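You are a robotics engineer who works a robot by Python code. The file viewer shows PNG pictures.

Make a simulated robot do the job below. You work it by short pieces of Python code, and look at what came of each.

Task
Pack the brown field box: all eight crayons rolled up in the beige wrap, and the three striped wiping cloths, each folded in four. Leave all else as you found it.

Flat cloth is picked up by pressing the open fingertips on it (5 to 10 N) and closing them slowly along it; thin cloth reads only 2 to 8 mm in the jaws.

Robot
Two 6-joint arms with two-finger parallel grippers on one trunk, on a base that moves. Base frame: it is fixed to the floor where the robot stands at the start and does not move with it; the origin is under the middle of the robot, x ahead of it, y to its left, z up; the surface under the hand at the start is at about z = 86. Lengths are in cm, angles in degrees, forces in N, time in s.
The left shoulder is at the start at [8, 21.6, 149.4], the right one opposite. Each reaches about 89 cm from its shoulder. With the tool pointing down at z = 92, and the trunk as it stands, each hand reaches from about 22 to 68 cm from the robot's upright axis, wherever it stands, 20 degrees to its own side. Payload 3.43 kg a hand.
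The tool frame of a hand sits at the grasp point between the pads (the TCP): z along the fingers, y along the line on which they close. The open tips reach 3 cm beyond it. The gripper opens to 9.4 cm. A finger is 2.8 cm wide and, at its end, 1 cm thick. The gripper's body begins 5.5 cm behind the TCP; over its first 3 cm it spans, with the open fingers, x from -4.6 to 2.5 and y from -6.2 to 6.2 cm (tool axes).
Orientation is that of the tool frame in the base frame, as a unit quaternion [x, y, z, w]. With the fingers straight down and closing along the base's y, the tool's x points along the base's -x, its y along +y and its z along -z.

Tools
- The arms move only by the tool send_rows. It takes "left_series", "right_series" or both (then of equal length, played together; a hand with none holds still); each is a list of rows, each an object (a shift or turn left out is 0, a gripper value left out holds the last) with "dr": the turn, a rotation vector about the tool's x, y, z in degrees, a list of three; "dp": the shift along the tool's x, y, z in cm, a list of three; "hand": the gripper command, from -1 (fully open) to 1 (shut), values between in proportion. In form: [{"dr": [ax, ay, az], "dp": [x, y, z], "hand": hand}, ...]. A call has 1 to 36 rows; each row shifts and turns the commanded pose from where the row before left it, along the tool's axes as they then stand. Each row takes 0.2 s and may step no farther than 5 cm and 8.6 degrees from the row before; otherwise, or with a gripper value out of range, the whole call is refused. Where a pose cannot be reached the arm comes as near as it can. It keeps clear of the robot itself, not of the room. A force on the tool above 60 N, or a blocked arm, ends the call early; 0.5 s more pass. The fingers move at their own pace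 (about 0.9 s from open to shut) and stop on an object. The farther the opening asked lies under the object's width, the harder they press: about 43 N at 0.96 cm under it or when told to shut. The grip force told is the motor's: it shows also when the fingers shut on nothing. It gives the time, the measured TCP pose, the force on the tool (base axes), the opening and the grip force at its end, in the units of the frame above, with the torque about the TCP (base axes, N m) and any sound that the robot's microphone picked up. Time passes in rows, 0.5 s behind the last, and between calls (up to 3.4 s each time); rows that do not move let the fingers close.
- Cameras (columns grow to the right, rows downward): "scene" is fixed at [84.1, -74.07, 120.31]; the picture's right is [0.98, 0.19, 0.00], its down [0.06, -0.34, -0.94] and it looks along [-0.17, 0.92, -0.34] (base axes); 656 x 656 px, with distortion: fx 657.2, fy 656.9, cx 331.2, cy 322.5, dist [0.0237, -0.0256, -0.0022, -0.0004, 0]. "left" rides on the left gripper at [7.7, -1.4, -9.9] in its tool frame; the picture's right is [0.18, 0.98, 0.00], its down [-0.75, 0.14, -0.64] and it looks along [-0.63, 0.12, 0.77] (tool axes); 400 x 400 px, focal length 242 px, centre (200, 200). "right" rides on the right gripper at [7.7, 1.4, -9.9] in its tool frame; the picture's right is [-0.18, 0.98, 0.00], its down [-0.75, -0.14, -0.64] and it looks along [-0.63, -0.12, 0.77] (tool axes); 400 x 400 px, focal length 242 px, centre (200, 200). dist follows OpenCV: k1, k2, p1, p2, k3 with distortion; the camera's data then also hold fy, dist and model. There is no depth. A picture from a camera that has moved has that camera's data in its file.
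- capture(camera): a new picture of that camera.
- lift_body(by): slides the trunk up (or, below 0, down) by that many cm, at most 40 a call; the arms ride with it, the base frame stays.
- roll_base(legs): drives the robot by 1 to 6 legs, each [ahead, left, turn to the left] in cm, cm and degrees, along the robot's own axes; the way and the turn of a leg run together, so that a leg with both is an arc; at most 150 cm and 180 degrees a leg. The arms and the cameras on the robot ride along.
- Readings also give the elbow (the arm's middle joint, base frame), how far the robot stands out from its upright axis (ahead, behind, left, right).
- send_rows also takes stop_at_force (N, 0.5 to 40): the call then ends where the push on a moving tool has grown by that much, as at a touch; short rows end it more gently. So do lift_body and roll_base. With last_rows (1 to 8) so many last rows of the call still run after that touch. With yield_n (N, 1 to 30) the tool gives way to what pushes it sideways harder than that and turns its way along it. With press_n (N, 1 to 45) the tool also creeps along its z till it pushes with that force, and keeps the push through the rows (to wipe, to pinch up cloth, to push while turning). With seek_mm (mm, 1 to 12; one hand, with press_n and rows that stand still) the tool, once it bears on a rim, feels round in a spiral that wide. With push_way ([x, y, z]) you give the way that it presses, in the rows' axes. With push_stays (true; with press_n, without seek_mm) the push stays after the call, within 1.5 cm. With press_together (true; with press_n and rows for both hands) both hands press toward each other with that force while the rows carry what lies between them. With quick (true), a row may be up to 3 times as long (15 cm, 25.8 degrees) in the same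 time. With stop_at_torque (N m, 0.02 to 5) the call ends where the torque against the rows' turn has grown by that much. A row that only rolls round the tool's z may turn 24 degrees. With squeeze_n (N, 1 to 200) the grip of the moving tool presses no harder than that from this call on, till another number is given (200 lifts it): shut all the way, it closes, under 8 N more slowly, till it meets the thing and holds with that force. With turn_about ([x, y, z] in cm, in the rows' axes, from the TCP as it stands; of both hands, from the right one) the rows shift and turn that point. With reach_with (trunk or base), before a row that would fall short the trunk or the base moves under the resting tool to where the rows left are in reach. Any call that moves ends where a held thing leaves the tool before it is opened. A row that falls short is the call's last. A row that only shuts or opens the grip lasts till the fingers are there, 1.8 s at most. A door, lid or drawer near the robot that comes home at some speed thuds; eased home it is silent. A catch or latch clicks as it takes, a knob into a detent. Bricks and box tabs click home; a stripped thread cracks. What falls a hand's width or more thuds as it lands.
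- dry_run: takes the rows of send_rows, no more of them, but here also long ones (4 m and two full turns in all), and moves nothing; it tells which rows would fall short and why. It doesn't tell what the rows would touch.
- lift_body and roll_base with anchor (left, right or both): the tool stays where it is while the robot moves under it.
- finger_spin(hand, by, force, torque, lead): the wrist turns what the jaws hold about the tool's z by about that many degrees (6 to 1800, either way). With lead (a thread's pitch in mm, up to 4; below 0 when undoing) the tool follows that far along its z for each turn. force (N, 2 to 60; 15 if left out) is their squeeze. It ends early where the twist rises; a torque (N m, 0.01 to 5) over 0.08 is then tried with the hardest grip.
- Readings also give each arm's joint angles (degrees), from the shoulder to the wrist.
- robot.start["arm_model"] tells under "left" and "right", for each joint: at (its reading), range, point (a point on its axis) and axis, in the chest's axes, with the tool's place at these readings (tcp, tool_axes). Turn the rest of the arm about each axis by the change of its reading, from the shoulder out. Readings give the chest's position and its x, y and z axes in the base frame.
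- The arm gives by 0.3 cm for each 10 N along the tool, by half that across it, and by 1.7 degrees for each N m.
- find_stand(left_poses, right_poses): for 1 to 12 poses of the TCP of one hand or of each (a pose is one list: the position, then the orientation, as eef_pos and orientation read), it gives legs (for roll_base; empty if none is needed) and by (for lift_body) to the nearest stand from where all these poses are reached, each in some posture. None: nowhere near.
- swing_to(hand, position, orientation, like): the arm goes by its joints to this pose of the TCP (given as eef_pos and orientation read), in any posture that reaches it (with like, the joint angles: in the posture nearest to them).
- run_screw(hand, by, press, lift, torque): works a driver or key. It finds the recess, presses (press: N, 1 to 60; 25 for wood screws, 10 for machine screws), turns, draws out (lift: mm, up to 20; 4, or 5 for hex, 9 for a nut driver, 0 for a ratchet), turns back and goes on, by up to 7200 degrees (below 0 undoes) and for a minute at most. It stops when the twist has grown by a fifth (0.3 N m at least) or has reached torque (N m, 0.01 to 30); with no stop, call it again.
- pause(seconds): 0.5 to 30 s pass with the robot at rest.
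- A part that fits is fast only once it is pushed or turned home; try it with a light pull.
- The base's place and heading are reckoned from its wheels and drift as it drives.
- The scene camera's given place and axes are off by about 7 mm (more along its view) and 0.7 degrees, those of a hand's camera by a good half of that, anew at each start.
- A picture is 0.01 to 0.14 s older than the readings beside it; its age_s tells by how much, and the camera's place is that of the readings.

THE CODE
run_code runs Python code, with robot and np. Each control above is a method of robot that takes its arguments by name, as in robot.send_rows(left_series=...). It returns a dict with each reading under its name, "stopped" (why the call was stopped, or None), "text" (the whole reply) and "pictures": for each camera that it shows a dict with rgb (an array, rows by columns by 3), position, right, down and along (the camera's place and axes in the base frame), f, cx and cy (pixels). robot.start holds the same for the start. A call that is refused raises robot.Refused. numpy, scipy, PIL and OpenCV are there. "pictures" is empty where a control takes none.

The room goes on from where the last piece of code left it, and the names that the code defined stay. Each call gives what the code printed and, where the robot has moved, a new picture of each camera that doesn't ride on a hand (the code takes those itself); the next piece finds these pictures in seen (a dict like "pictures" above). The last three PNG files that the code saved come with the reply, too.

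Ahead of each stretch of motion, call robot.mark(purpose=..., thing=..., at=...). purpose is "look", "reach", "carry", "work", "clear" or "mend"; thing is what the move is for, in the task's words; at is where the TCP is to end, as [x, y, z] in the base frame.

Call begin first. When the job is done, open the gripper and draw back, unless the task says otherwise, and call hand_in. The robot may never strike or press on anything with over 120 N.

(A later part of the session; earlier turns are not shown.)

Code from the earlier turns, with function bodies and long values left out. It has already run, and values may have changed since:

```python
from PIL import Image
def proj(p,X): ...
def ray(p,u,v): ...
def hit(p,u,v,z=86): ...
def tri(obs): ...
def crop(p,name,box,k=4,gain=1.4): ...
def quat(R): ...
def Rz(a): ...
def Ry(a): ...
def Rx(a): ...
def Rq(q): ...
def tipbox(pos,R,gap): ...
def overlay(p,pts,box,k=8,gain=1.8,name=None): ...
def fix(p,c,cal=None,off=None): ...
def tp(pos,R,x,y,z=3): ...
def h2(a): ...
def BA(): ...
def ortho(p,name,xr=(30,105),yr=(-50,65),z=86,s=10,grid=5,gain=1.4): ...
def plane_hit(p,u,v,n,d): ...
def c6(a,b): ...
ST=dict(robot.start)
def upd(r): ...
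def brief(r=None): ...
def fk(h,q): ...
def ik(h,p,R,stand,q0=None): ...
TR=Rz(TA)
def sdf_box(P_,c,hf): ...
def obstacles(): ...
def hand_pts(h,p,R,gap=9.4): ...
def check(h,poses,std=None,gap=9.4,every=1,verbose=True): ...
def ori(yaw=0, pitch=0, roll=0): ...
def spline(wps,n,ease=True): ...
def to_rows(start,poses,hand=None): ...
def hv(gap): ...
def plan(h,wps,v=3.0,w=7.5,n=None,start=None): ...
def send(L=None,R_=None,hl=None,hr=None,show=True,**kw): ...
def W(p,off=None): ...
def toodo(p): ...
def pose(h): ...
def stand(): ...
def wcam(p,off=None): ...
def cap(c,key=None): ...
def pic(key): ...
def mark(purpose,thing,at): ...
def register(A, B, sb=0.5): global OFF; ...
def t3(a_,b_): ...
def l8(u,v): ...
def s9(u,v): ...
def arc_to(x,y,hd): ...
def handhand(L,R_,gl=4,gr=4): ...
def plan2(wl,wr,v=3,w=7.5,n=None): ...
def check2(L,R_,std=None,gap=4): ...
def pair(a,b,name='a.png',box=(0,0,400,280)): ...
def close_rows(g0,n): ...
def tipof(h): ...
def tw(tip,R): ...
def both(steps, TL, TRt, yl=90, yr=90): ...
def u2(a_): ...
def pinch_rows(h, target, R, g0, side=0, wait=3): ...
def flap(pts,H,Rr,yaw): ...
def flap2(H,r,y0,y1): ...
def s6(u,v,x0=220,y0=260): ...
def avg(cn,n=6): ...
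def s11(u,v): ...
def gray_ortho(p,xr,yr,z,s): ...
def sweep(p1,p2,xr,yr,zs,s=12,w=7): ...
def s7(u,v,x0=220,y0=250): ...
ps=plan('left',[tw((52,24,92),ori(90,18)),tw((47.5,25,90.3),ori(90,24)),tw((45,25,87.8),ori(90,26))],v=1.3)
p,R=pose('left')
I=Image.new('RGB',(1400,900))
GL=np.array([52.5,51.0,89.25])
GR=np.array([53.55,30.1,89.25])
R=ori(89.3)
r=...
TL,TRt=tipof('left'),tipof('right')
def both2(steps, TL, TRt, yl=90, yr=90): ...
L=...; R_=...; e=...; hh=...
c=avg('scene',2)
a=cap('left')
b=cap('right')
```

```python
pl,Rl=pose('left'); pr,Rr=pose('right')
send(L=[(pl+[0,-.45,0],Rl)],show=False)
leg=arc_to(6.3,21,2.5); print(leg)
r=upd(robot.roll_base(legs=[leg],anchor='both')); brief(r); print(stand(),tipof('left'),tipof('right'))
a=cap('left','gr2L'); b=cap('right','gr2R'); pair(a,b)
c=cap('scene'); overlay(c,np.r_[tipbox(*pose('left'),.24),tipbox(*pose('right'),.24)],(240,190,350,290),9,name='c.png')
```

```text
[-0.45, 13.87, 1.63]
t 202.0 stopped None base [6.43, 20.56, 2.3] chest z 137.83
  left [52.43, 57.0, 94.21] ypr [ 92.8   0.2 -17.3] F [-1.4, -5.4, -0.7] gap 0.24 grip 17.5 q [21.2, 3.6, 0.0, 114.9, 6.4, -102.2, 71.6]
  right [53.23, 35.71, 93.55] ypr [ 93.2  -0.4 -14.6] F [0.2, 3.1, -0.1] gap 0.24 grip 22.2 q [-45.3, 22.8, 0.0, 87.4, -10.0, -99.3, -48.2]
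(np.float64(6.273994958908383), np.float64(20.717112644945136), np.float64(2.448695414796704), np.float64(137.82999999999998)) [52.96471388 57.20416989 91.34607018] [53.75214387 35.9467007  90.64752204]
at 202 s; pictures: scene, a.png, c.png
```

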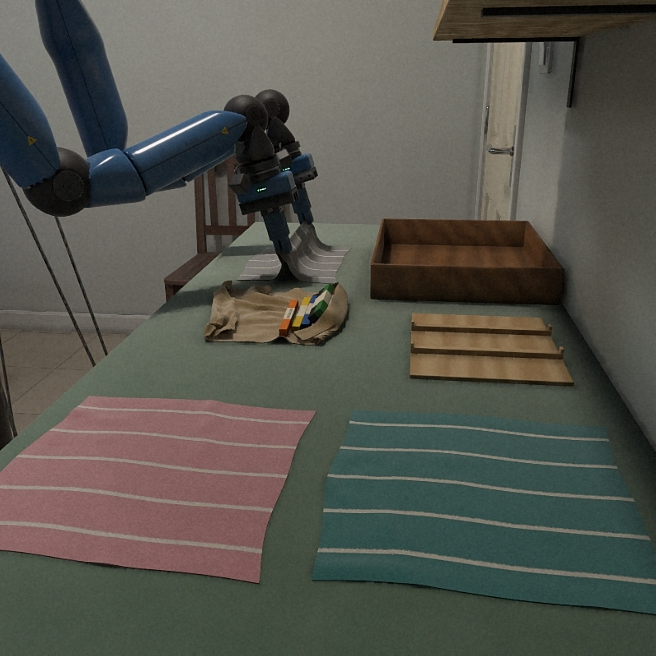

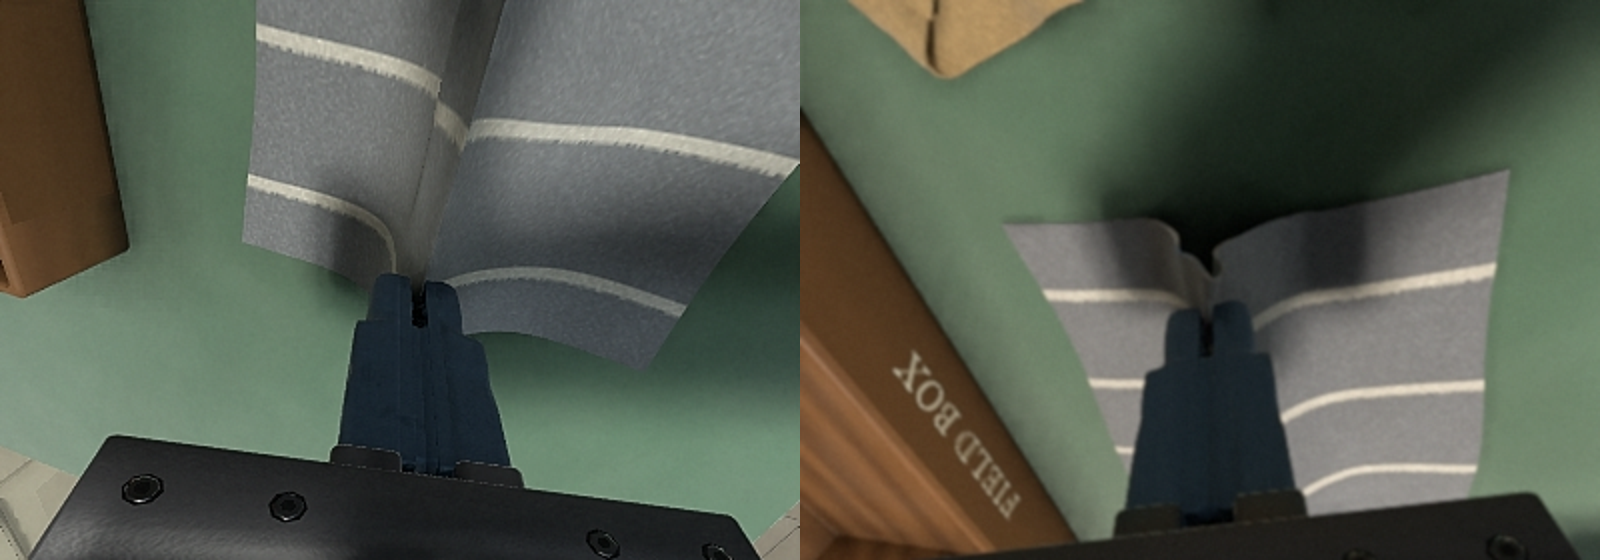

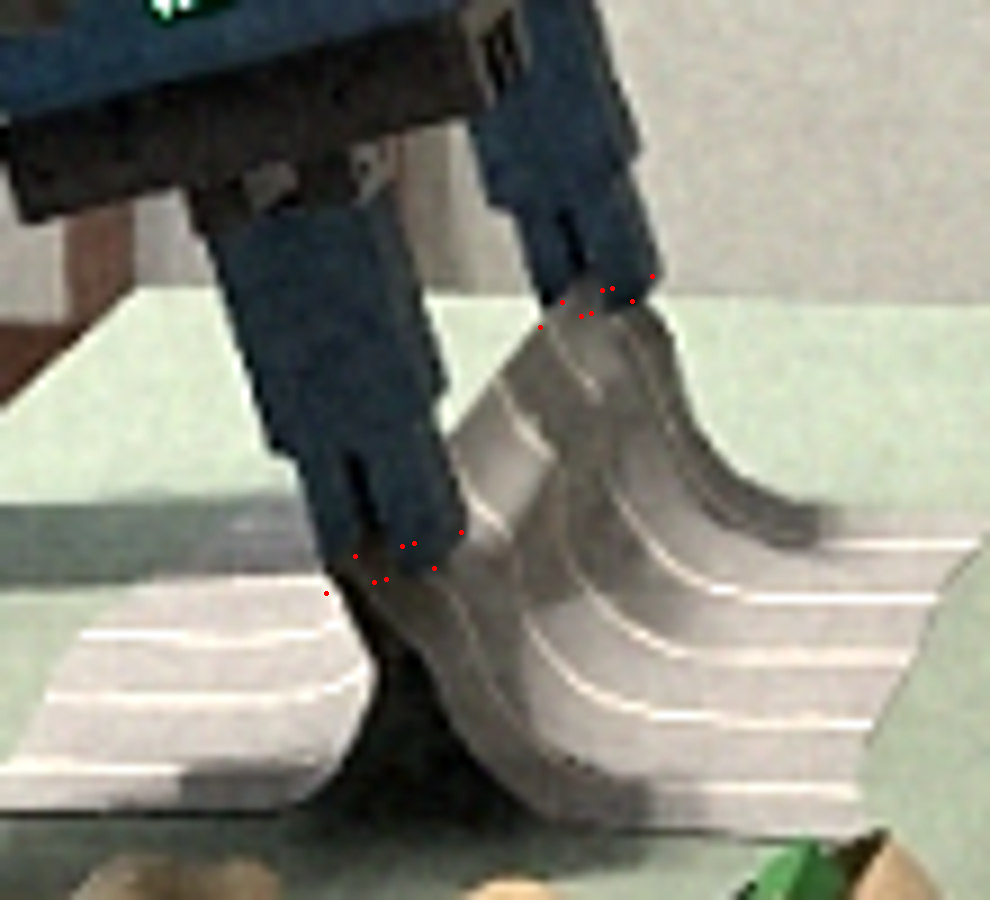

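```python
L,R_=plan2(*both2([(2,8.5,0.05,95,28),(3.5,10,0.05,99.3,40)],TL,TRt,89.3,89.3),v=1.8); e,hh=check2(L,R_,gap=.2)
def dry(L=None,R_=None):
    a_={}
    if L is not None: a_['left_series']=to_rows(pose('left'),L)
    if R_ is not None: a_['right_series']=to_rows(pose('right'),R_)
    t=robot.dry_run(**a_)['text']; ok=t.strip()=='every row is in reach'
    if not ok: print(t)
    return ok
if dry(L,R_):
    mark('work','grey wiping cloth',L[-1][0]); send(L,R_)
c=avg('scene',2); crop(c,'b.png',(200,140,380,320),6,1.5)
a=cap('left'); b=cap('right'); pair(a,b,'c.png')
```

```text
left ik err 0.0 {} qmin [  22.    1.  116.    7. -101.   66.] qmax [ 31.   3. 125.  18. -90.  71.]
right ik err 0.0 {} qmin [-54.  23.  88. -31. -99. -48.] qmax [-46.  23.  94. -12. -91. -44.]
rows 7 hand-hand 5.6
t 203.9 stopped None base [6.43, 20.57, 2.3] chest z 137.83
  left [53.77, 60.99, 101.55] ypr [ 92.6  -0.3 -39.8] F [-1.2, -3.9, -1.6] gap 0.24 grip 18.0 q [31.0, 1.1, 0.0, 124.9, 18.8, -90.1, 65.5]
  right [54.64, 39.95, 101.68] ypr [ 93.   -0.3 -40.1] F [1.2, -0.9, 1.6] gap 0.24 grip 22.4 q [-54.3, 23.2, 0.0, 94.4, -30.9, -90.8, -44.4]
  >> ["left joints allow a turn about the tool's z of: [230.0, -100.0]", "right joints allow a turn about the tool's z of: [210.0, -120.0]"]
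at 205 s; pictures: scene, b.png, c.png
```

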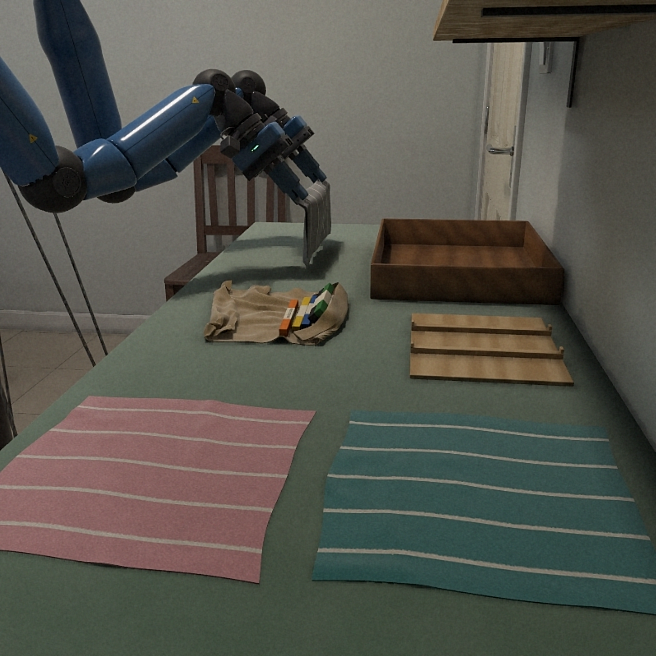

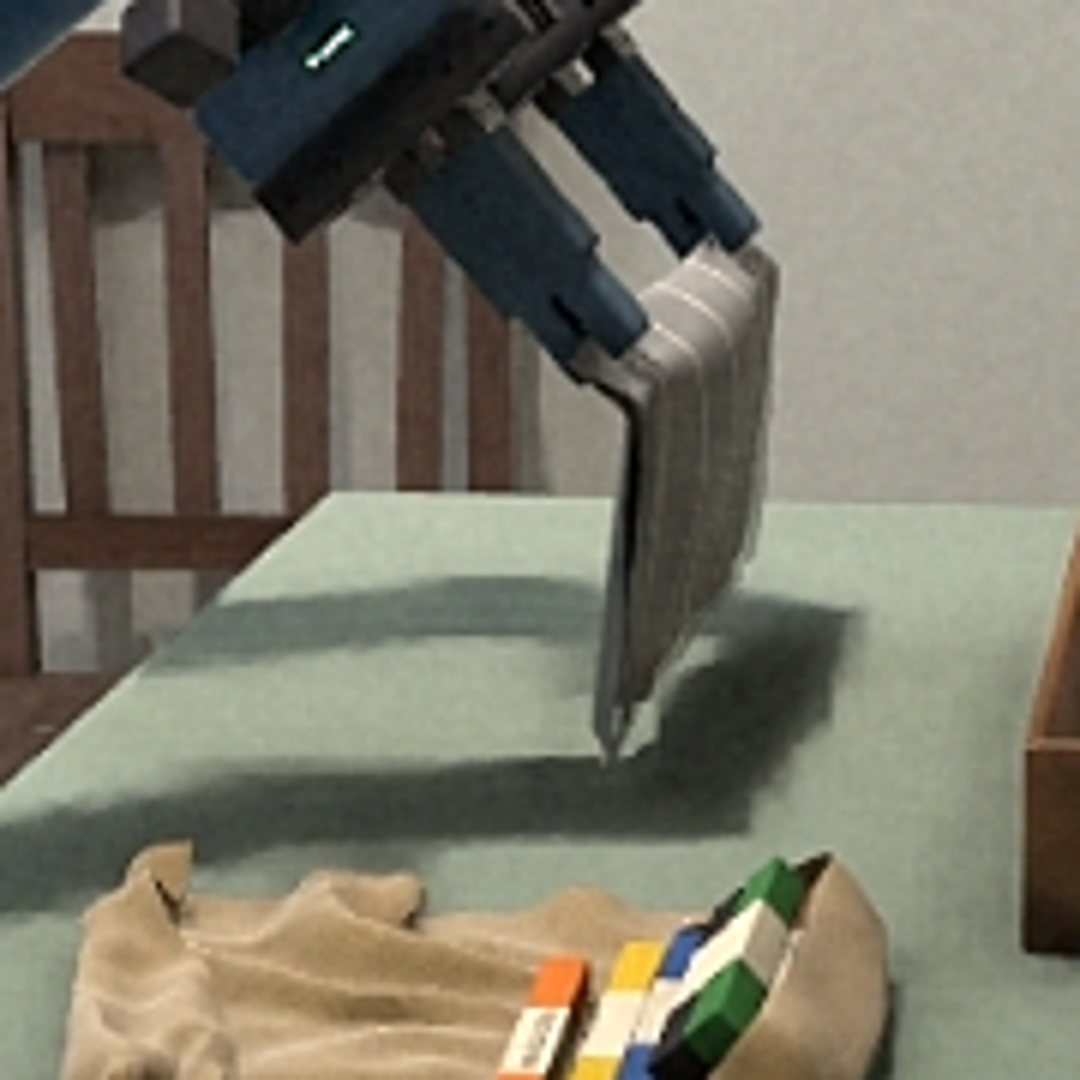

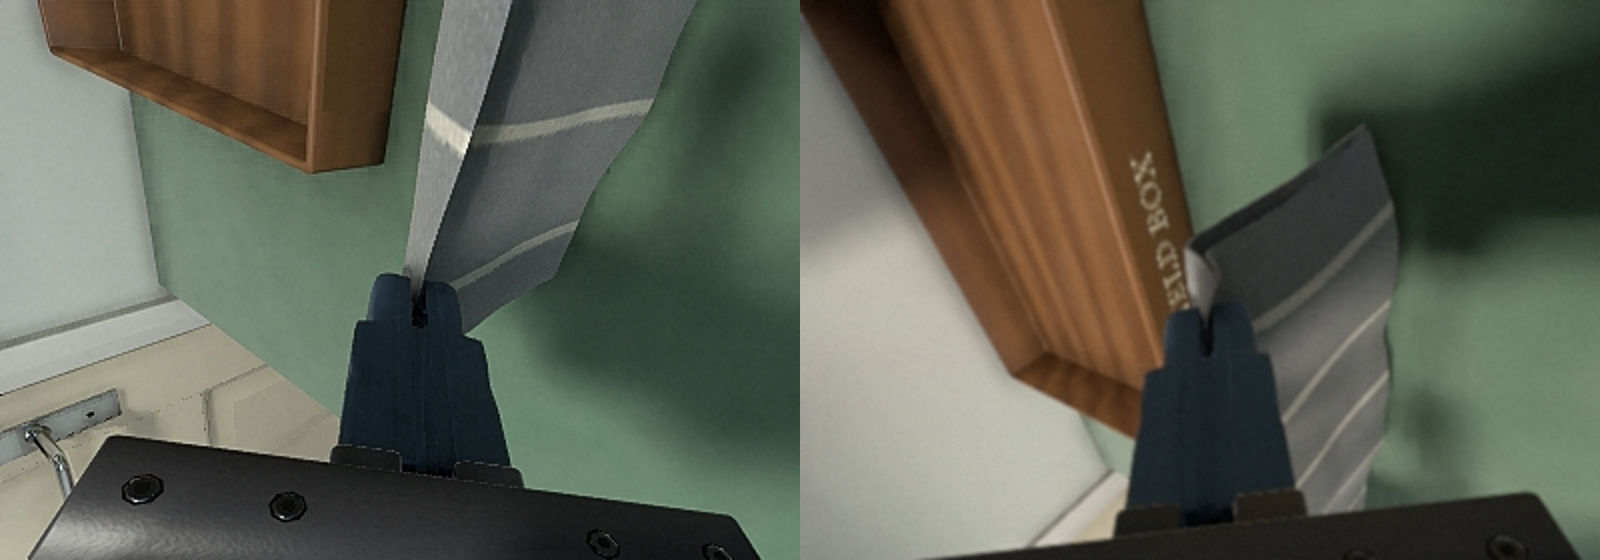

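```python
print(pose('left'),pose('right'),tipof('left'),tipof('right'),stand())
```

```text
(array([ 53.38905233,  61.16241854, 101.55      ]), array([[ 0.05160818, -0.7674475 ,  0.63903124],
       [-0.99864945, -0.0358207 ,  0.03763193],
       [-0.00598999, -0.64011031, -0.76825966]])) (array([ 54.38167309,  40.1278469 , 101.68      ]), array([[ 0.05873534, -0.76426882,  0.64221752],
       [-0.99826208, -0.04187739,  0.04146209],
       [-0.00479379, -0.64353668, -0.76540026]])) [55.30614606 61.27531434 99.24522102] [56.30832564 40.25223319 99.38379922] (np.float64(6.293936332313996), np.float64(20.727229048787308), np.float64(2.448695414796704), np.float64(137.82999999999998))
at 205 s; pictures: none, as the robot has not moved
```

```python
s=avg('scene',4); crop(s,'a.png',(0,150,656,480),2,1.4)
l=cap('left'); r_=cap('right'); pair(l,r_,'b.png',(0,0,400,400))
print(ST['left_joint angles'],ST['right_joint angles'])
```

```text
[31.0, 1.1, 0.0, 124.9, 18.8, -90.1, 65.5] [-54.3, 23.2, 0.0, 94.4, -30.9, -90.8, -44.4]
at 206 s; pictures: a.png, b.png
```

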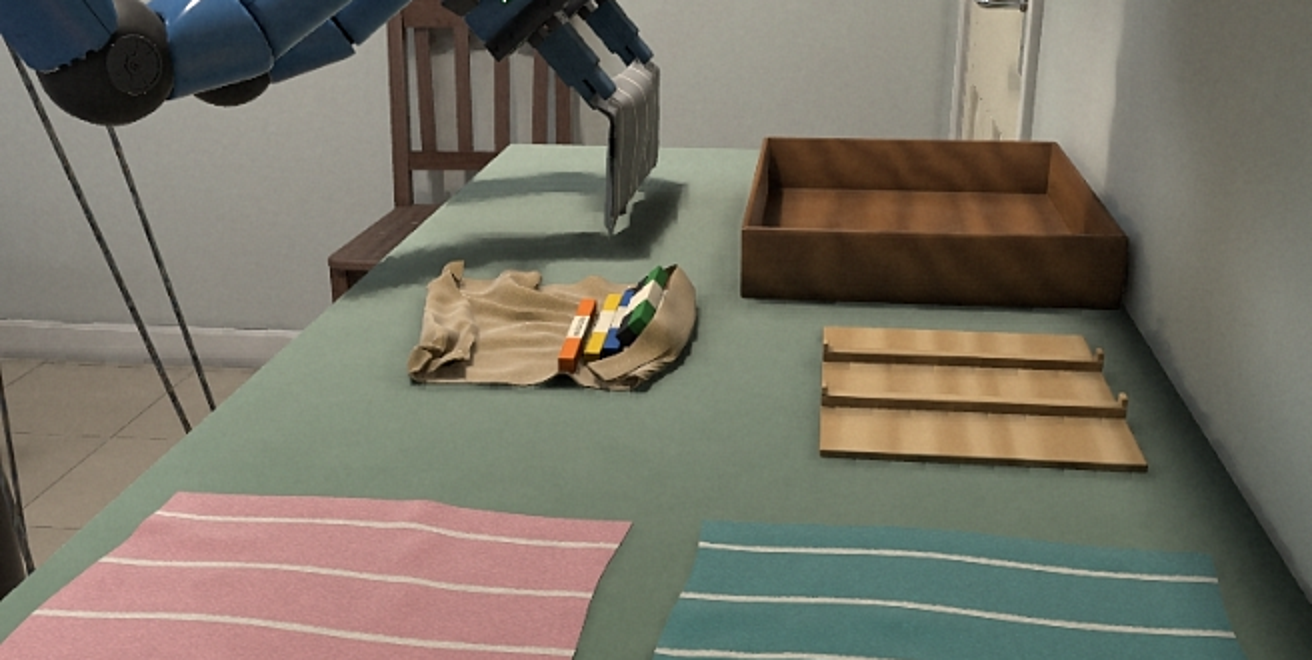

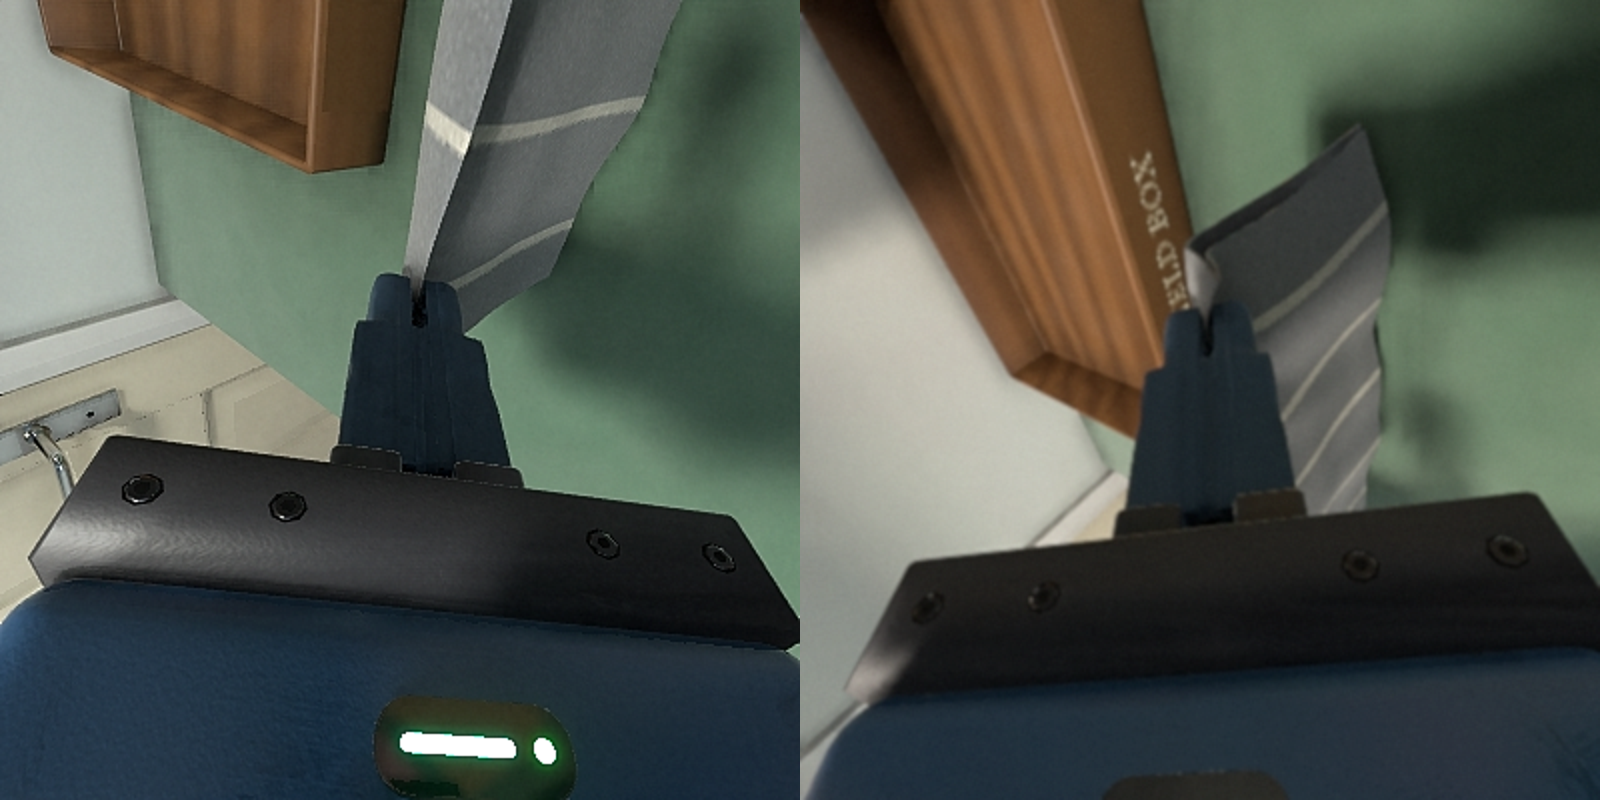

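```python
for dy_end,pt in [(10,40),(10,30),(8,35),(7,35),(6,35),(5,35)]:
    st=[(3.0,10+(dy_end-10)*.3,0.05,97.3,40),(-2.5,10+(dy_end-10)*.7,0.05,92.3,38),(-8.5,dy_end,0.05,88.3,pt),(-10,dy_end,0.05,87.4,pt)]
    wl,wr=both2(st,TL,TRt,89.3,89.3); L,R_=plan2(wl,wr,v=1.6)
    print(dy_end,pt); check2(L,R_); print(dry(L,R_))
```

```text
10 40
left ik err 0.0 {'table': np.float64(0.7)} qmin [ 31. -22. 123.  19. -89.  40.] qmax [ 49.   0. 124.  30. -74.  65.]
right ik err 0.0 {'table': np.float64(0.7)} qmin [-70.   8.  93. -37. -90. -44.] qmax [-54.  23.  94. -31. -86. -23.]
rows 16 hand-hand 5.5
left hand would fall short: row 11, 12, 13, 14, 15, 16 (row 11: the arm would meet the robot's body; short by 1.1 cm and 0.0 degrees; the last pose is in reach with the trunk moved by -15.0 cm; with reach_with the robot looks for a place from which the rows are in reach)
right hand would fall short: row 6, 7, 8, 9, 10, 11, 12, 13, 14, 15, 16 (row 6: the arm would meet the robot's body; short by 0.4 cm and 0.0 degrees; no clear posture reaches the last pose from here; it does with the base -7.1 cm ahead and 7.1 to the left; it does with the tool turned by [15.0, 22.0, 14.0] degrees about the base axes; with reach_with the robot looks for a place from which the rows are in reach)
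False
10 30
left ik err 0.0 {'table': np.float64(1.2)} qmin [ 31. -18. 123.  19. -89.  49.] qmax [ 43.   0. 124.  21. -82.  65.]
right ik err 0.0 {'table': np.float64(1.2)} qmin [-65.  11.  93. -32. -91. -44.] qmax [-54.  23.  94. -26. -87. -29.]
rows 16 hand-hand 5.5
left hand would fall short: row 14, 15, 16 (row 14: the arm would meet the robot's body; short by 1.0 cm and 1.0 degrees; the last pose is in reach with the trunk moved by -10.0 cm; with reach_with the robot looks for a place from which the rows are in reach)
right hand would fall short: row 6, 7, 8, 9, 10, 11, 12, 13, 14, 15, 16 (row 6: the arm would meet the robot's body; short by 1.1 cm and 0.0 degrees; no clear posture reaches the last pose from here; it does with the base 0.0 cm ahead and 10.0 to the left; it does with the tool turned by [-1.0, 30.0, 0.0] degrees about the base axes; with reach_with the robot looks for a place from which the rows are in reach)
False
8 35
left ik err 0.0 {'table': np.float64(0.9)} qmin [ 30. -23. 124.  18. -89.  48.] qmax [ 42.   0. 126.  23. -76.  65.]
right ik err 0.0 {'table': np.float64(0.9)} qmin [-66.   7.  94. -31. -90. -44.] qmax [-54.  22.  98. -31. -87. -28.]
rows 16 hand-hand 5.5
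left hand would fall short: row 11, 12, 13, 14, 15, 16 (row 11: the arm would meet the robot's body; short by 0.6 cm and 0.0 degrees; no clear posture reaches the last pose from here; it does with the base 0.0 cm ahead and 10.0 to the left; it does with the tool turned by [-9.0, 10.0, -6.0] degrees about the base axes; with reach_with the robot looks for a place from which the rows are in reach)
right hand would fall short: row 7, 8, 9, 10, 11, 12, 13, 14, 15, 16 (row 7: the arm would meet the robot's body; short by 0.9 cm and 0.0 degrees; no clear posture reaches the last pose from here; it does with the base 0.0 cm ahead and 10.0 to the left; it does with the tool turned by [-1.0, 30.0, 0.0] degrees about the base axes; with reach_with the robot looks for a place from which the rows are in reach)
False
7 35
left ik err 0.0 {'table': np.float64(0.9)} qmin [ 30. -24. 124.  18. -89.  50.] qmax [ 40.   0. 127.  22. -75.  66.]
right ik err 0.0 {'table': np.float64(0.9)} qmin [-66.   5.  94. -31. -90. -44.] qmax [-54.  22.  99. -31. -88. -28.]
rows 16 hand-hand 5.5
left hand would fall short: row 11, 12, 13, 14, 15, 16 (row 11: the arm would meet the robot's body; short by 0.8 cm and 0.0 degrees; no clear posture reaches the last pose from here; it does with the base 0.0 cm ahead and 10.0 to the left; it does with the tool turned by [-1.0, 15.0, 0.0] degrees about the base axes; with reach_with the robot looks for a place from which the rows are in reach)
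right hand would fall short: row 8, 9, 10, 11, 12, 13, 14, 15, 16 (row 8: the arm would meet the robot's body; short by 1.5 cm and 0.0 degrees; no clear posture reaches the last pose from here; it does with the base 0.0 cm ahead and 10.0 to the left; it does with the tool turned by [-1.0, 30.0, 0.0] degrees about the base axes; with reach_with the robot looks for a place from which the rows are in reach)
False
6 35
left ik err 0.0 {'table': np.float64(0.9)} qmin [ 29. -25. 124.  17. -89.  52.] qmax [ 38.   0. 127.  21. -74.  66.]
right ik err 0.0 {'table': np.float64(0.9)} qmin [-65.   4.  95. -31. -90. -44.] qmax [-54.  22. 101. -30. -88. -29.]
rows 16 hand-hand 5.5
left hand would fall short: row 11, 12, 13, 14, 15, 16 (row 11: the arm would meet the robot's body; short by 0.8 cm and 0.0 degrees; no clear posture reaches the last pose from here; it does with the base 0.0 cm ahead and 10.0 to the left; it does with the tool turned by [-1.0, 15.0, 0.0] degrees about the base axes; with reach_with the robot looks for a place from which the rows are in reach)
right hand would fall short: row 8, 9, 10, 11, 12, 13, 14, 15, 16 (row 8: the arm would meet the robot's body; short by 1.0 cm and 0.0 degrees; no clear posture reaches the last pose from here; it does with the base 0.0 cm ahead and 10.0 to the left; it does with the tool turned by [-1.0, 30.0, 0.0] degrees about the base axes; with reach_with the robot looks for a place from which the rows are in reach)
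False
5 35
left ik err 0.0 {'table': np.float64(0.9)} qmin [ 28. -26. 125.  17. -89.  54.] qmax [ 35.   0. 128.  20. -73.  66.]
right ik err 0.0 {'table': np.float64(0.9)} qmin [-64.   3.  95. -31. -90. -44.] qmax [-54.  22. 103. -30. -88. -30.]
rows 17 hand-hand 5.5
left hand would fall short: row 12, 13, 14, 15, 16, 17 (row 12: the arm would meet the robot's body; short by 1.1 cm and 0.0 degrees; no clear posture reaches the last pose from here; it does with the base 0.0 cm ahead and 10.0 to the left; it does with the tool turned by [-1.0, 15.0, 0.0] degrees about the base axes; with reach_with the robot looks for a place from which the rows are in reach)
right hand would fall short: row 9, 10, 11, 12, 13, 14, 15, 16, 17 (row 9: the arm would meet the robot's body; short by 0.8 cm and 0.0 degrees; no clear posture reaches the last pose from here; it does with the base 0.0 cm ahead and 10.0 to the left; it does with the tool turned by [8.0, 11.0, 6.0] degrees about the base axes; with reach_with the robot looks for a place from which the rows are in reach)
False
at 206 s; pictures: scene
```

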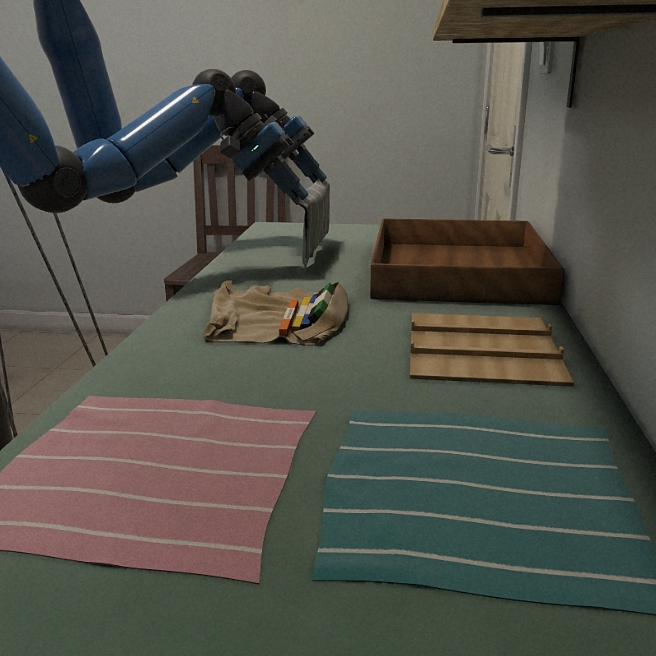

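```python
def dryq(L=None,R_=None):
    a_={}
    if L is not None: a_['left_series']=to_rows(pose('left'),L)
    if R_ is not None: a_['right_series']=to_rows(pose('right'),R_)
    t=robot.dry_run(**a_)['text']
    return [x[:95] for x in t.split('\n')]
for dx0,dy_end,pt in [(0,10,0),(0,8,0),(0,8,10),(3,8,10),(6,8,20),(6,10,20),(8,8,30)]:
    st=[(3.5+dx0,10+(dy_end-10)*.5,0.05,98.3,40-(40-pt)*.2),(-2.5+dx0,dy_end,0.05,92.3,40-(40-pt)*.6),(-8.5+dx0,dy_end,0.05,88.3,pt),(-10+dx0,dy_end,0.05,87.4,pt)]
    wl,wr=both2(st,TL,TRt,89.3,89.3); L,R_=plan2(wl,wr,v=1.6)
    print(dx0,dy_end,pt,len(L),dryq(L,R_))
```

```text
0 10 0 18 ['every row is in reach']
0 8 0 18 ['every row is in reach']
0 8 10 18 ['every row is in reach']
3 8 10 20 ['every row is in reach']
6 8 20 23 ['every row is in reach']
6 10 20 23 ['every row is in reach']
8 8 30 25 ['every row is in reach']
at 206 s; pictures: scene
```

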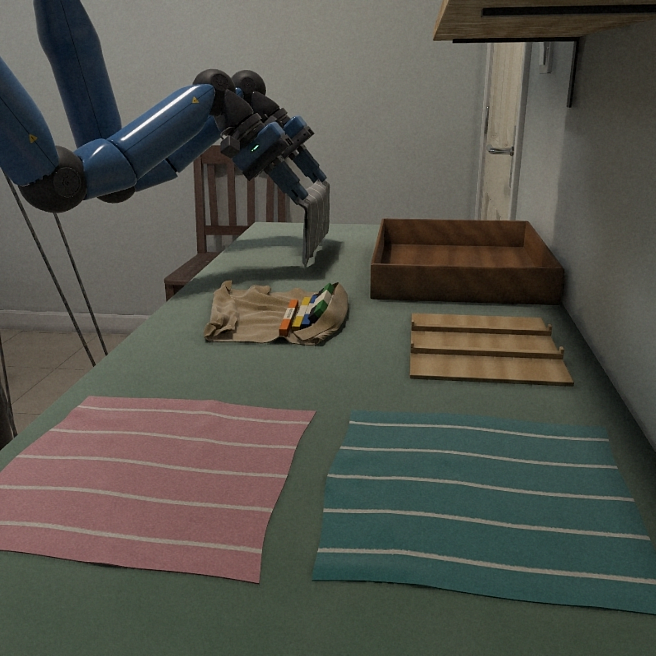

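```python
st=[(10.5,9.3,0.05,98.6,40),(9.5,9,0.05,96.8,39),(4.5,9,0.05,92.0,35),(-1.2,9,0.05,88.2,29),(-2.8,9,0.05,87.2,28)]
wl,wr=both2(st,TL,TRt,89.3,89.3); L,R_=plan2(wl,wr,v=1.6)
check2(L,R_)
if dry(L,R_):
    mark('work','grey cloth',wl[-1][0]); send(L,R_)
    l=cap('left'); r_=cap('right'); pair(l,r_,'b.png',(0,0,400,400))
    s=avg('scene',4); crop(s,'a.png',(150,170,480,370),4,1.4)
```

```text
left ik err 0.0 {'table': np.float64(1.2)} qmin [ 25.  -8. 113.  14. -89.  61.] qmax [ 31.   9. 123.  18. -82.  70.]
right ik err 0.0 {'table': np.float64(1.2)} qmin [-56.  16.  84. -30. -89. -47.] qmax [-48.  29.  92. -23. -83. -37.]
rows 20 hand-hand 5.6
t 210.8 stopped None base [6.43, 20.57, 2.3] chest z 137.83
  left [48.1, 59.57, 89.84] ypr [ 93.1  -0.6 -28.2] F [-0.7, -1.7, 1.1] gap 0.24 grip 17.5 q [31.1, -8.5, 0.0, 116.9, 13.4, -83.4, 61.2]
  right [48.94, 38.62, 89.74] ypr [ 92.6  -0.5 -28. ] F [1.8, -1.6, 0.0] gap 0.24 grip 21.9 q [-55.8, 16.1, 0.0, 87.4, -22.5, -86.5, -36.6]
  >> ["left joints allow a turn about the tool's z of: [230.0, -110.0]", "right joints allow a turn about the tool's z of: [200.0, -130.0]"]
at 211 s; pictures: scene, b.png, a.png
```

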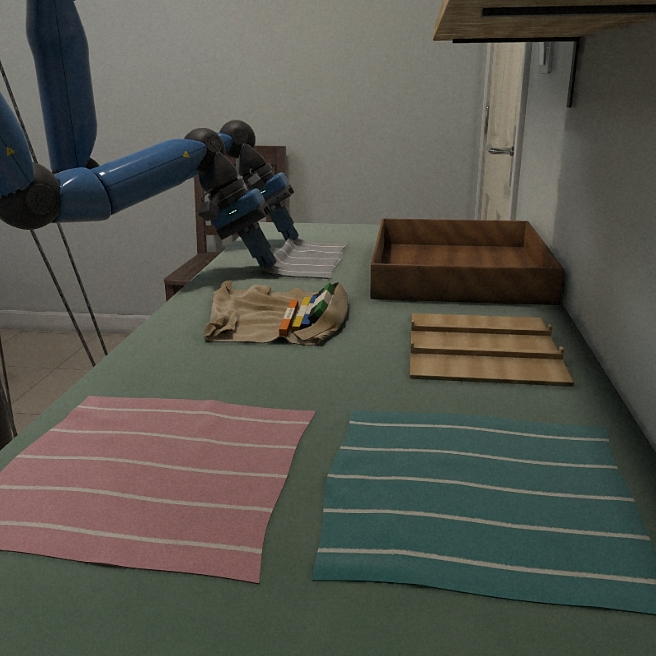

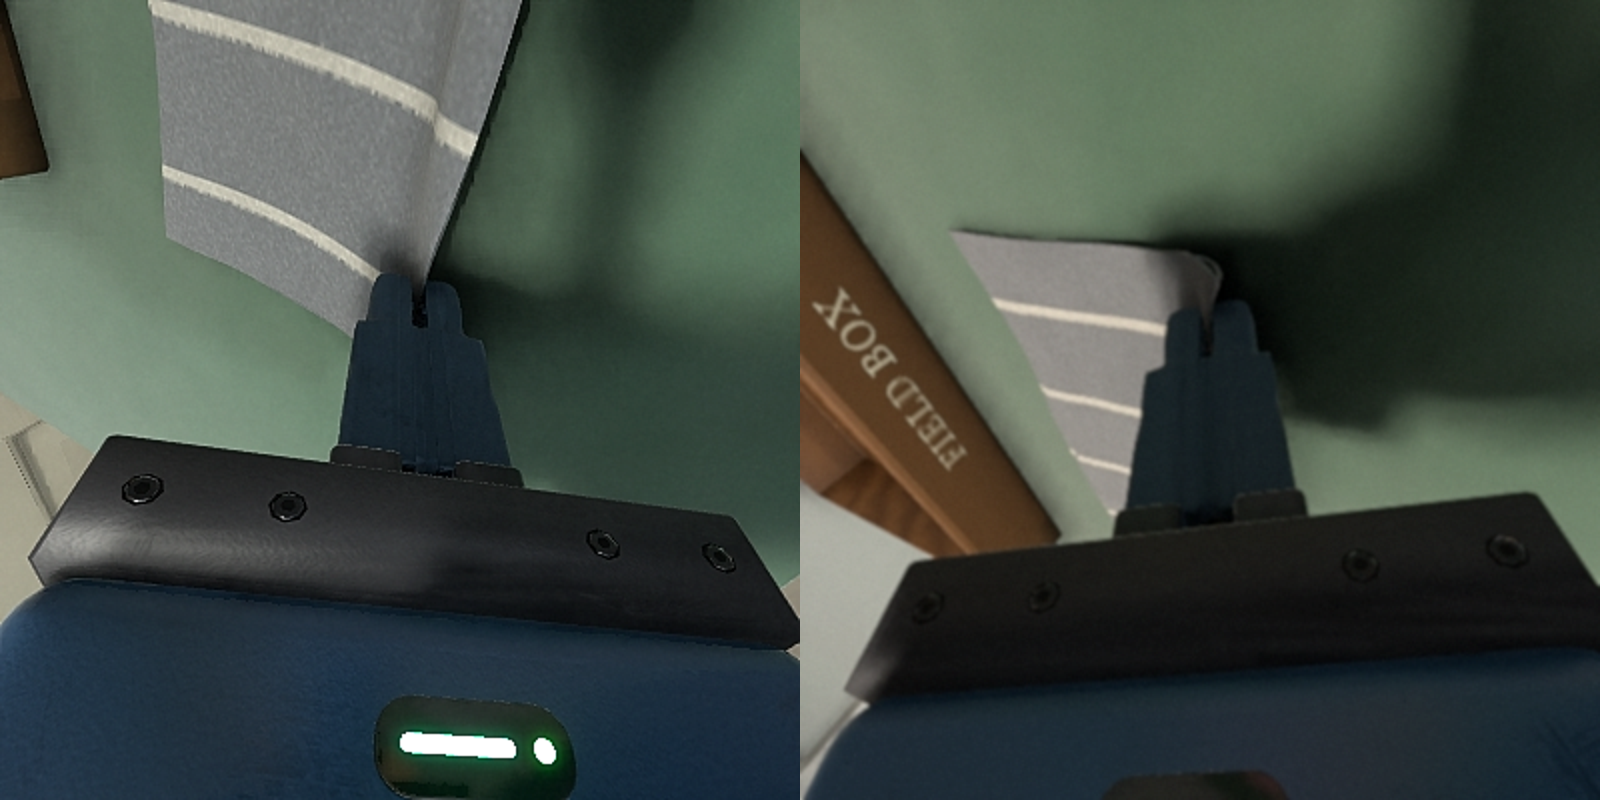

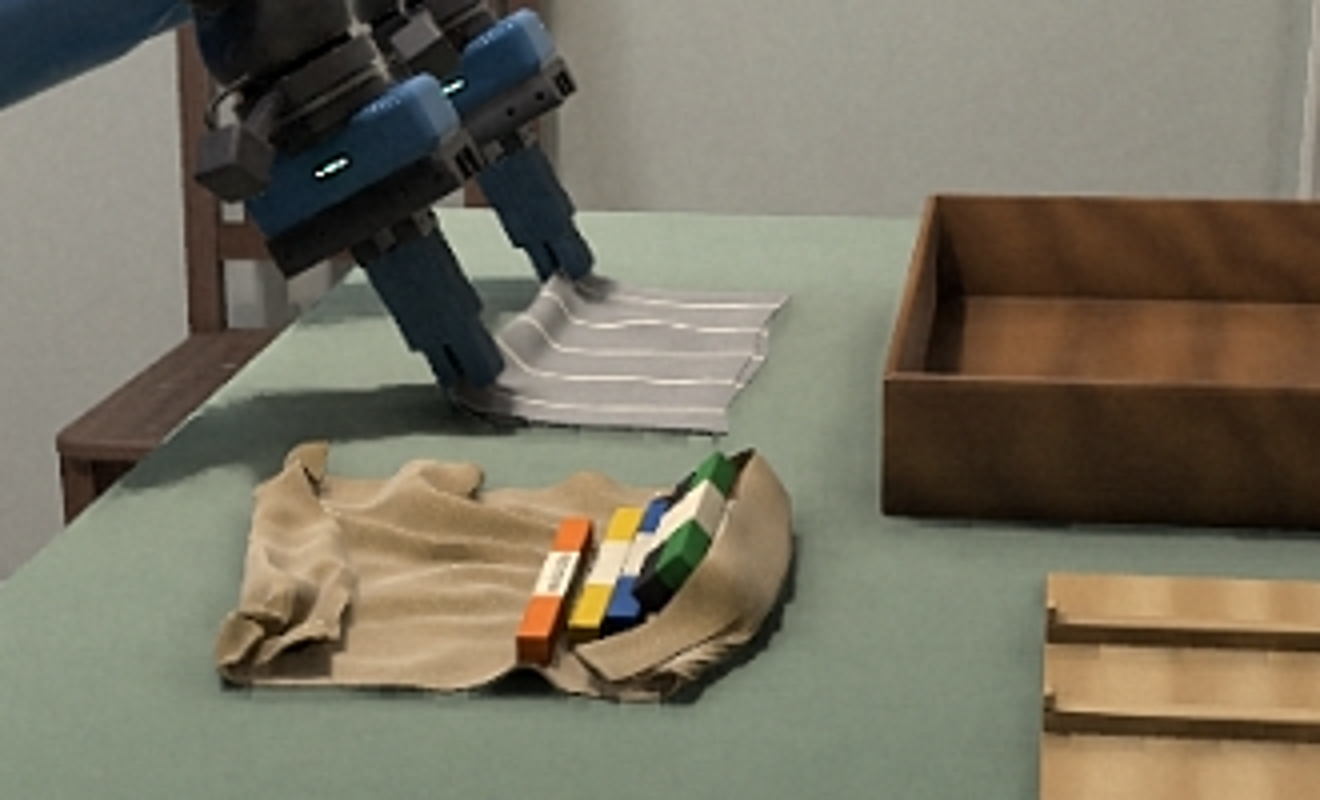

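```python
st1=[(-2.8,9,0.05,87.3,28),(-2.9,9,0.05,87.4,28),(-3.0,9,0.05,87.5,27.5),(-3.1,9,0.05,87.6,27),(-3.2,9,0.05,87.6,26.5)]
wl,wr=both2(st1,TL,TRt,89.3,89.3)
st2=[(-3.2,9,0.05,87.6,26.5),(-6,9,0.05,87.6,18),(-6.5,9,0.05,90,12),(-5,8,0.05,96,5)]
wl2,wr2=both2(st2,TL,TRt,89.3,89.3)
L=wl+spline(wl2,10); R_=wr+spline(wr2,10)
check2(L,R_,gap=2.6)
if dry(L,R_):
    mark('clear','grey cloth',L[-1][0]); send(L,R_,hl=hv(2.6),hr=hv(2.6))
    l=cap('left','g1l'); r_=cap('right','g1r'); pair(l,r_,'b.png',(0,0,400,400))
    s=avg('scene',4); crop(s,'a.png',(150,170,480,370),4,1.4)
```

```text
left ik err 2.75 {'table': np.float64(1.6)} qmin [  24.   -8.  117.    2. -115.   61.] qmax [ 31.   3. 123.  14. -84.  67.]
right ik err 0.38 {'table': np.float64(1.6)} qmin [ -56.   16.   88.  -23. -115.  -44.] qmax [-49.  26.  93.  -4. -87. -37.]
rows 15 hand-hand 5.6
left hand would fall short: row 13, 14, 15 (row 13: joint 5 at its end (1 is at the shoulder); short by 1.4 cm and 2.0 degrees; the last pose is in reach with the trunk moved by 5.0 cm; with reach_with the robot looks for a place from which the rows are in reach)
right hand would fall short: row 15 (row 15: joint 5 at its end (1 is at the shoulder); short by 0.5 cm and 0.0 degrees; the last pose is in reach with the trunk moved by 5.0 cm; with reach_with the robot looks for a place from which the rows are in reach)
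at 211 s; pictures: scene
```

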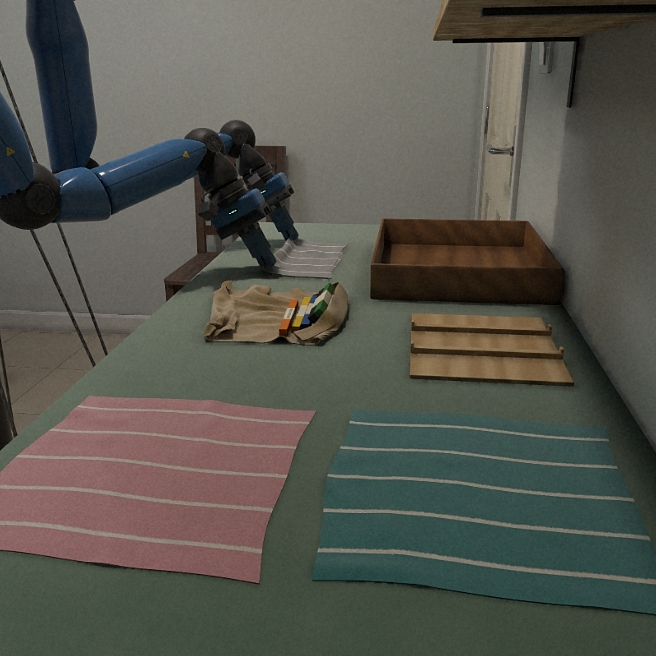

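```python
wl2,_=both2([(-3.2,9,0.05,87.6,26.5),(-6,9,0.05,87.6,18),(-6.3,8.5,0.05,90,16),(-4,6,0.05,94,17)],TL,TRt,89.3,89.3)
_,wr2=both2([(-3.2,9,0.05,87.6,26.5),(-6,9,0.05,87.6,18),(-6.3,8,0.05,90.3,15),(-3,2,0.05,95,14)],TL,TRt,89.3,89.3)
L=wl+spline(wl2,10); R_=wr+spline(wr2,10)
check2(L,R_,gap=2.6)
if dry(L,R_):
    mark('clear','grey cloth',L[-1][0]); send(L,R_,hl=hv(2.6),hr=hv(2.6))
    l=cap('left','g1l'); r_=cap('right','g1r'); pair(l,r_,'b.png',(0,0,400,400))
    s=avg('scene',4); crop(s,'a.png',(150,170,480,370),4,1.4)
```

```text
left ik err 0.0 {'table': np.float64(1.6)} qmin [  24.   -8.  117.    7. -109.   61.] qmax [ 31.  -1. 126.  14. -84.  70.]
right ik err 0.0 {'table': np.float64(1.6)} qmin [ -56.   16.   88.  -23. -111.  -50.] qmax [-45.  18. 104. -10. -87. -37.]
rows 15 hand-hand 5.6
t 214.2 stopped None base [6.43, 20.57, 2.3] chest z 137.83
  left [47.56, 56.57, 96.88] ypr [ 92.6  -0.2 -16.7] F [-0.8, -1.1, 0.1] gap 2.54 grip 0.0 q [23.8, -1.3, 0.0, 126.0, 6.8, -109.0, 69.8]
  right [49.79, 31.55, 97.92] ypr [ 92.7  -0.3 -14. ] F [-0.2, 1.2, -0.2] gap 2.64 grip 0.0 q [-44.8, 17.3, 0.0, 104.3, -10.3, -111.0, -50.3]
  >> ["left joints allow a turn about the tool's z of: [240.0, -100.0]", "right joints allow a turn about the tool's z of: [220.0, -120.0]"]
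at 214 s; pictures: scene, b.png, a.png
```

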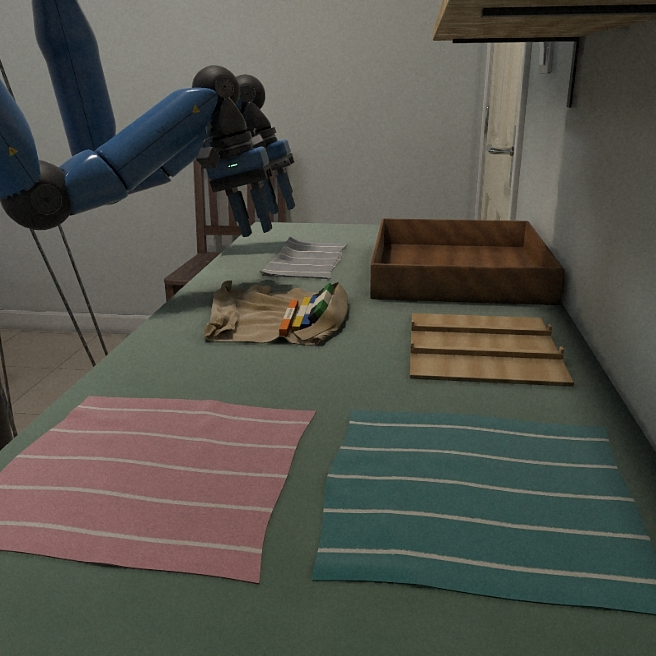

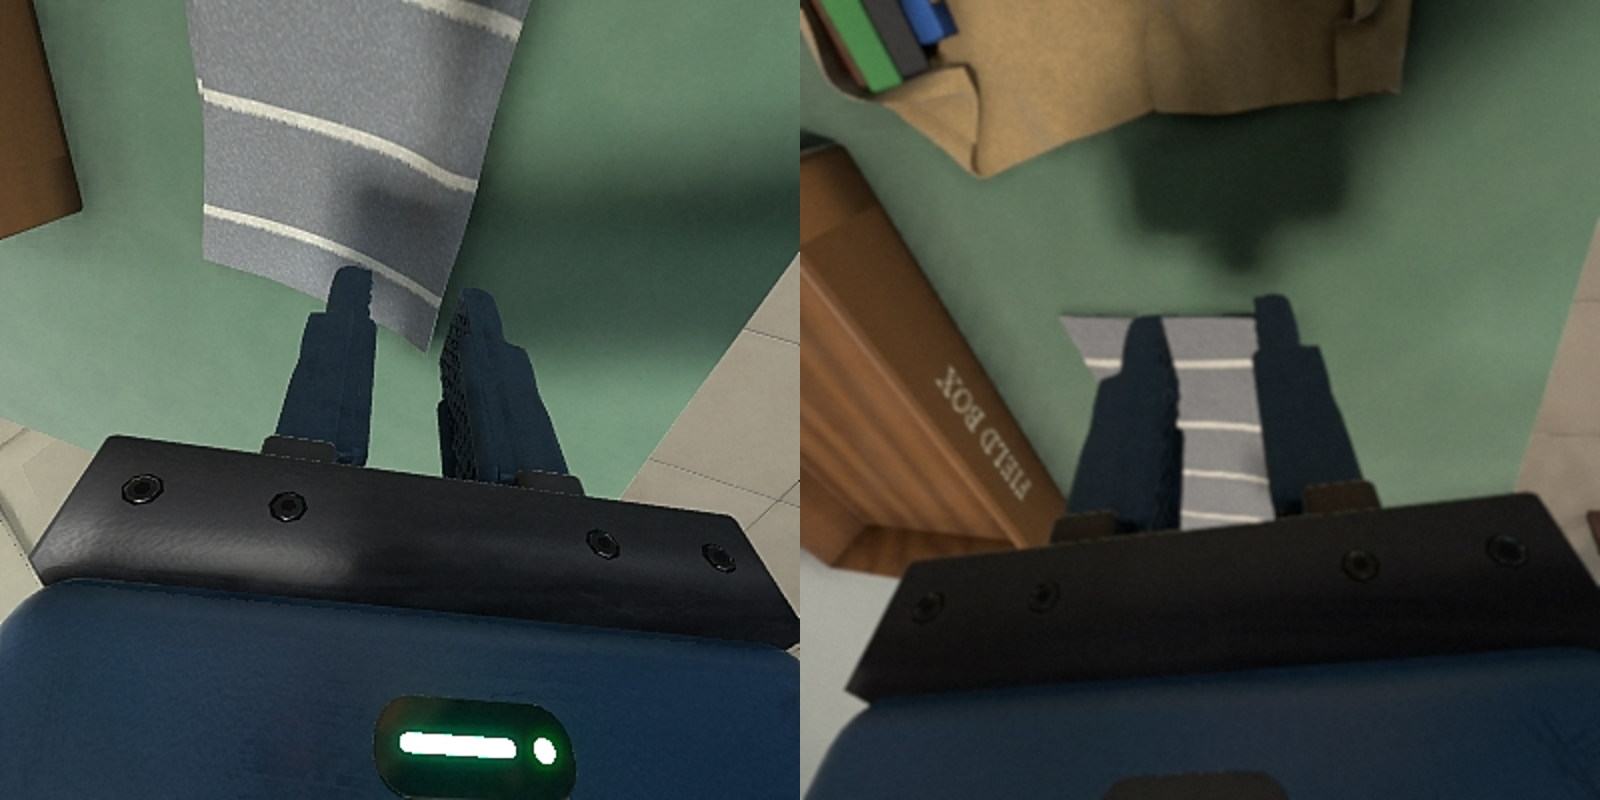

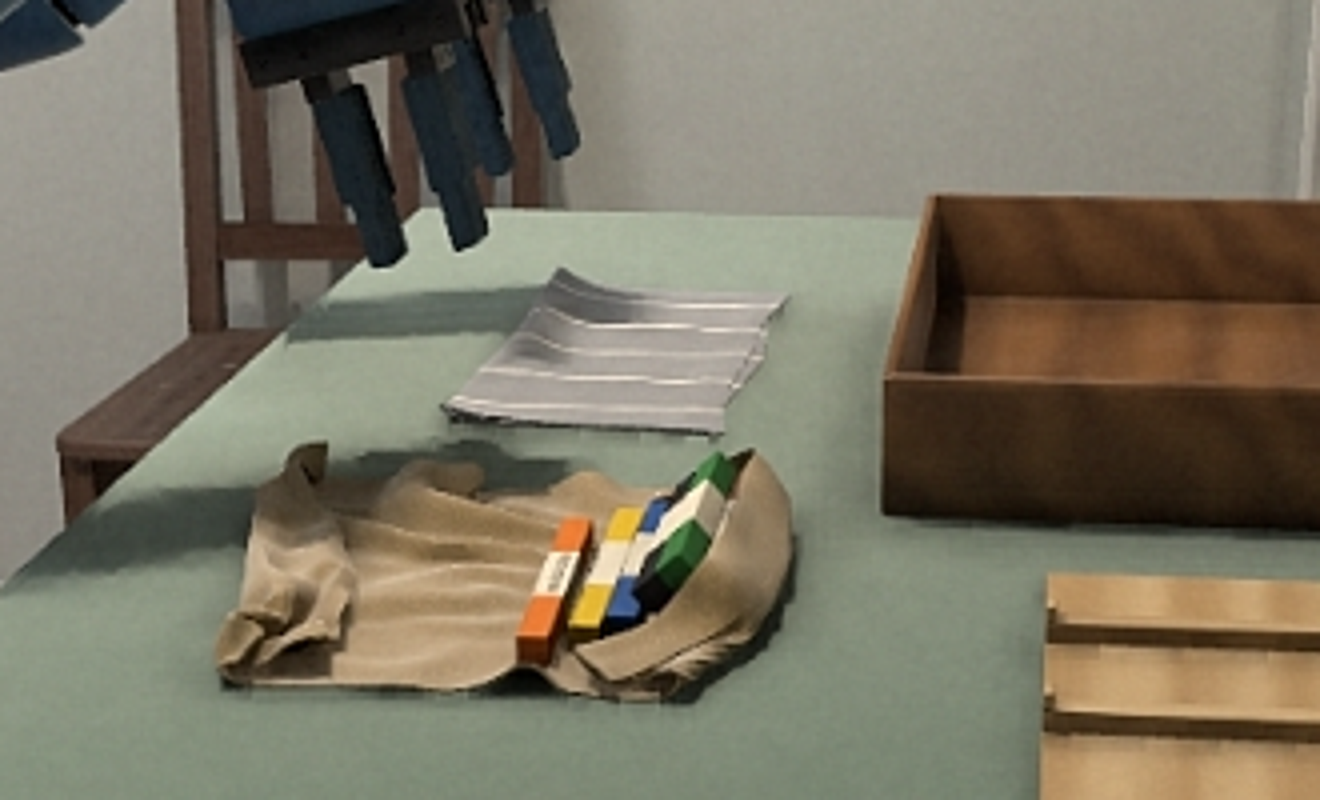

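```python
A=ortho(pic('g1l'),None,(42,70),(30,68),86.2,20,2,1.2); B=ortho(pic('g1r'),None,(42,70),(30,68),86.2,20,2,1.4); C=ortho(s,None,(42,70),(30,68),86.2,20,2,1.4)
I=Image.new('RGB',(A.width*2,A.height*2)); I.paste(A,(0,0)); I.paste(B,(A.width,0)); I.paste(C,(0,A.height)); I.save('a.png')
```

```text
at 214 s; pictures: a.png
```

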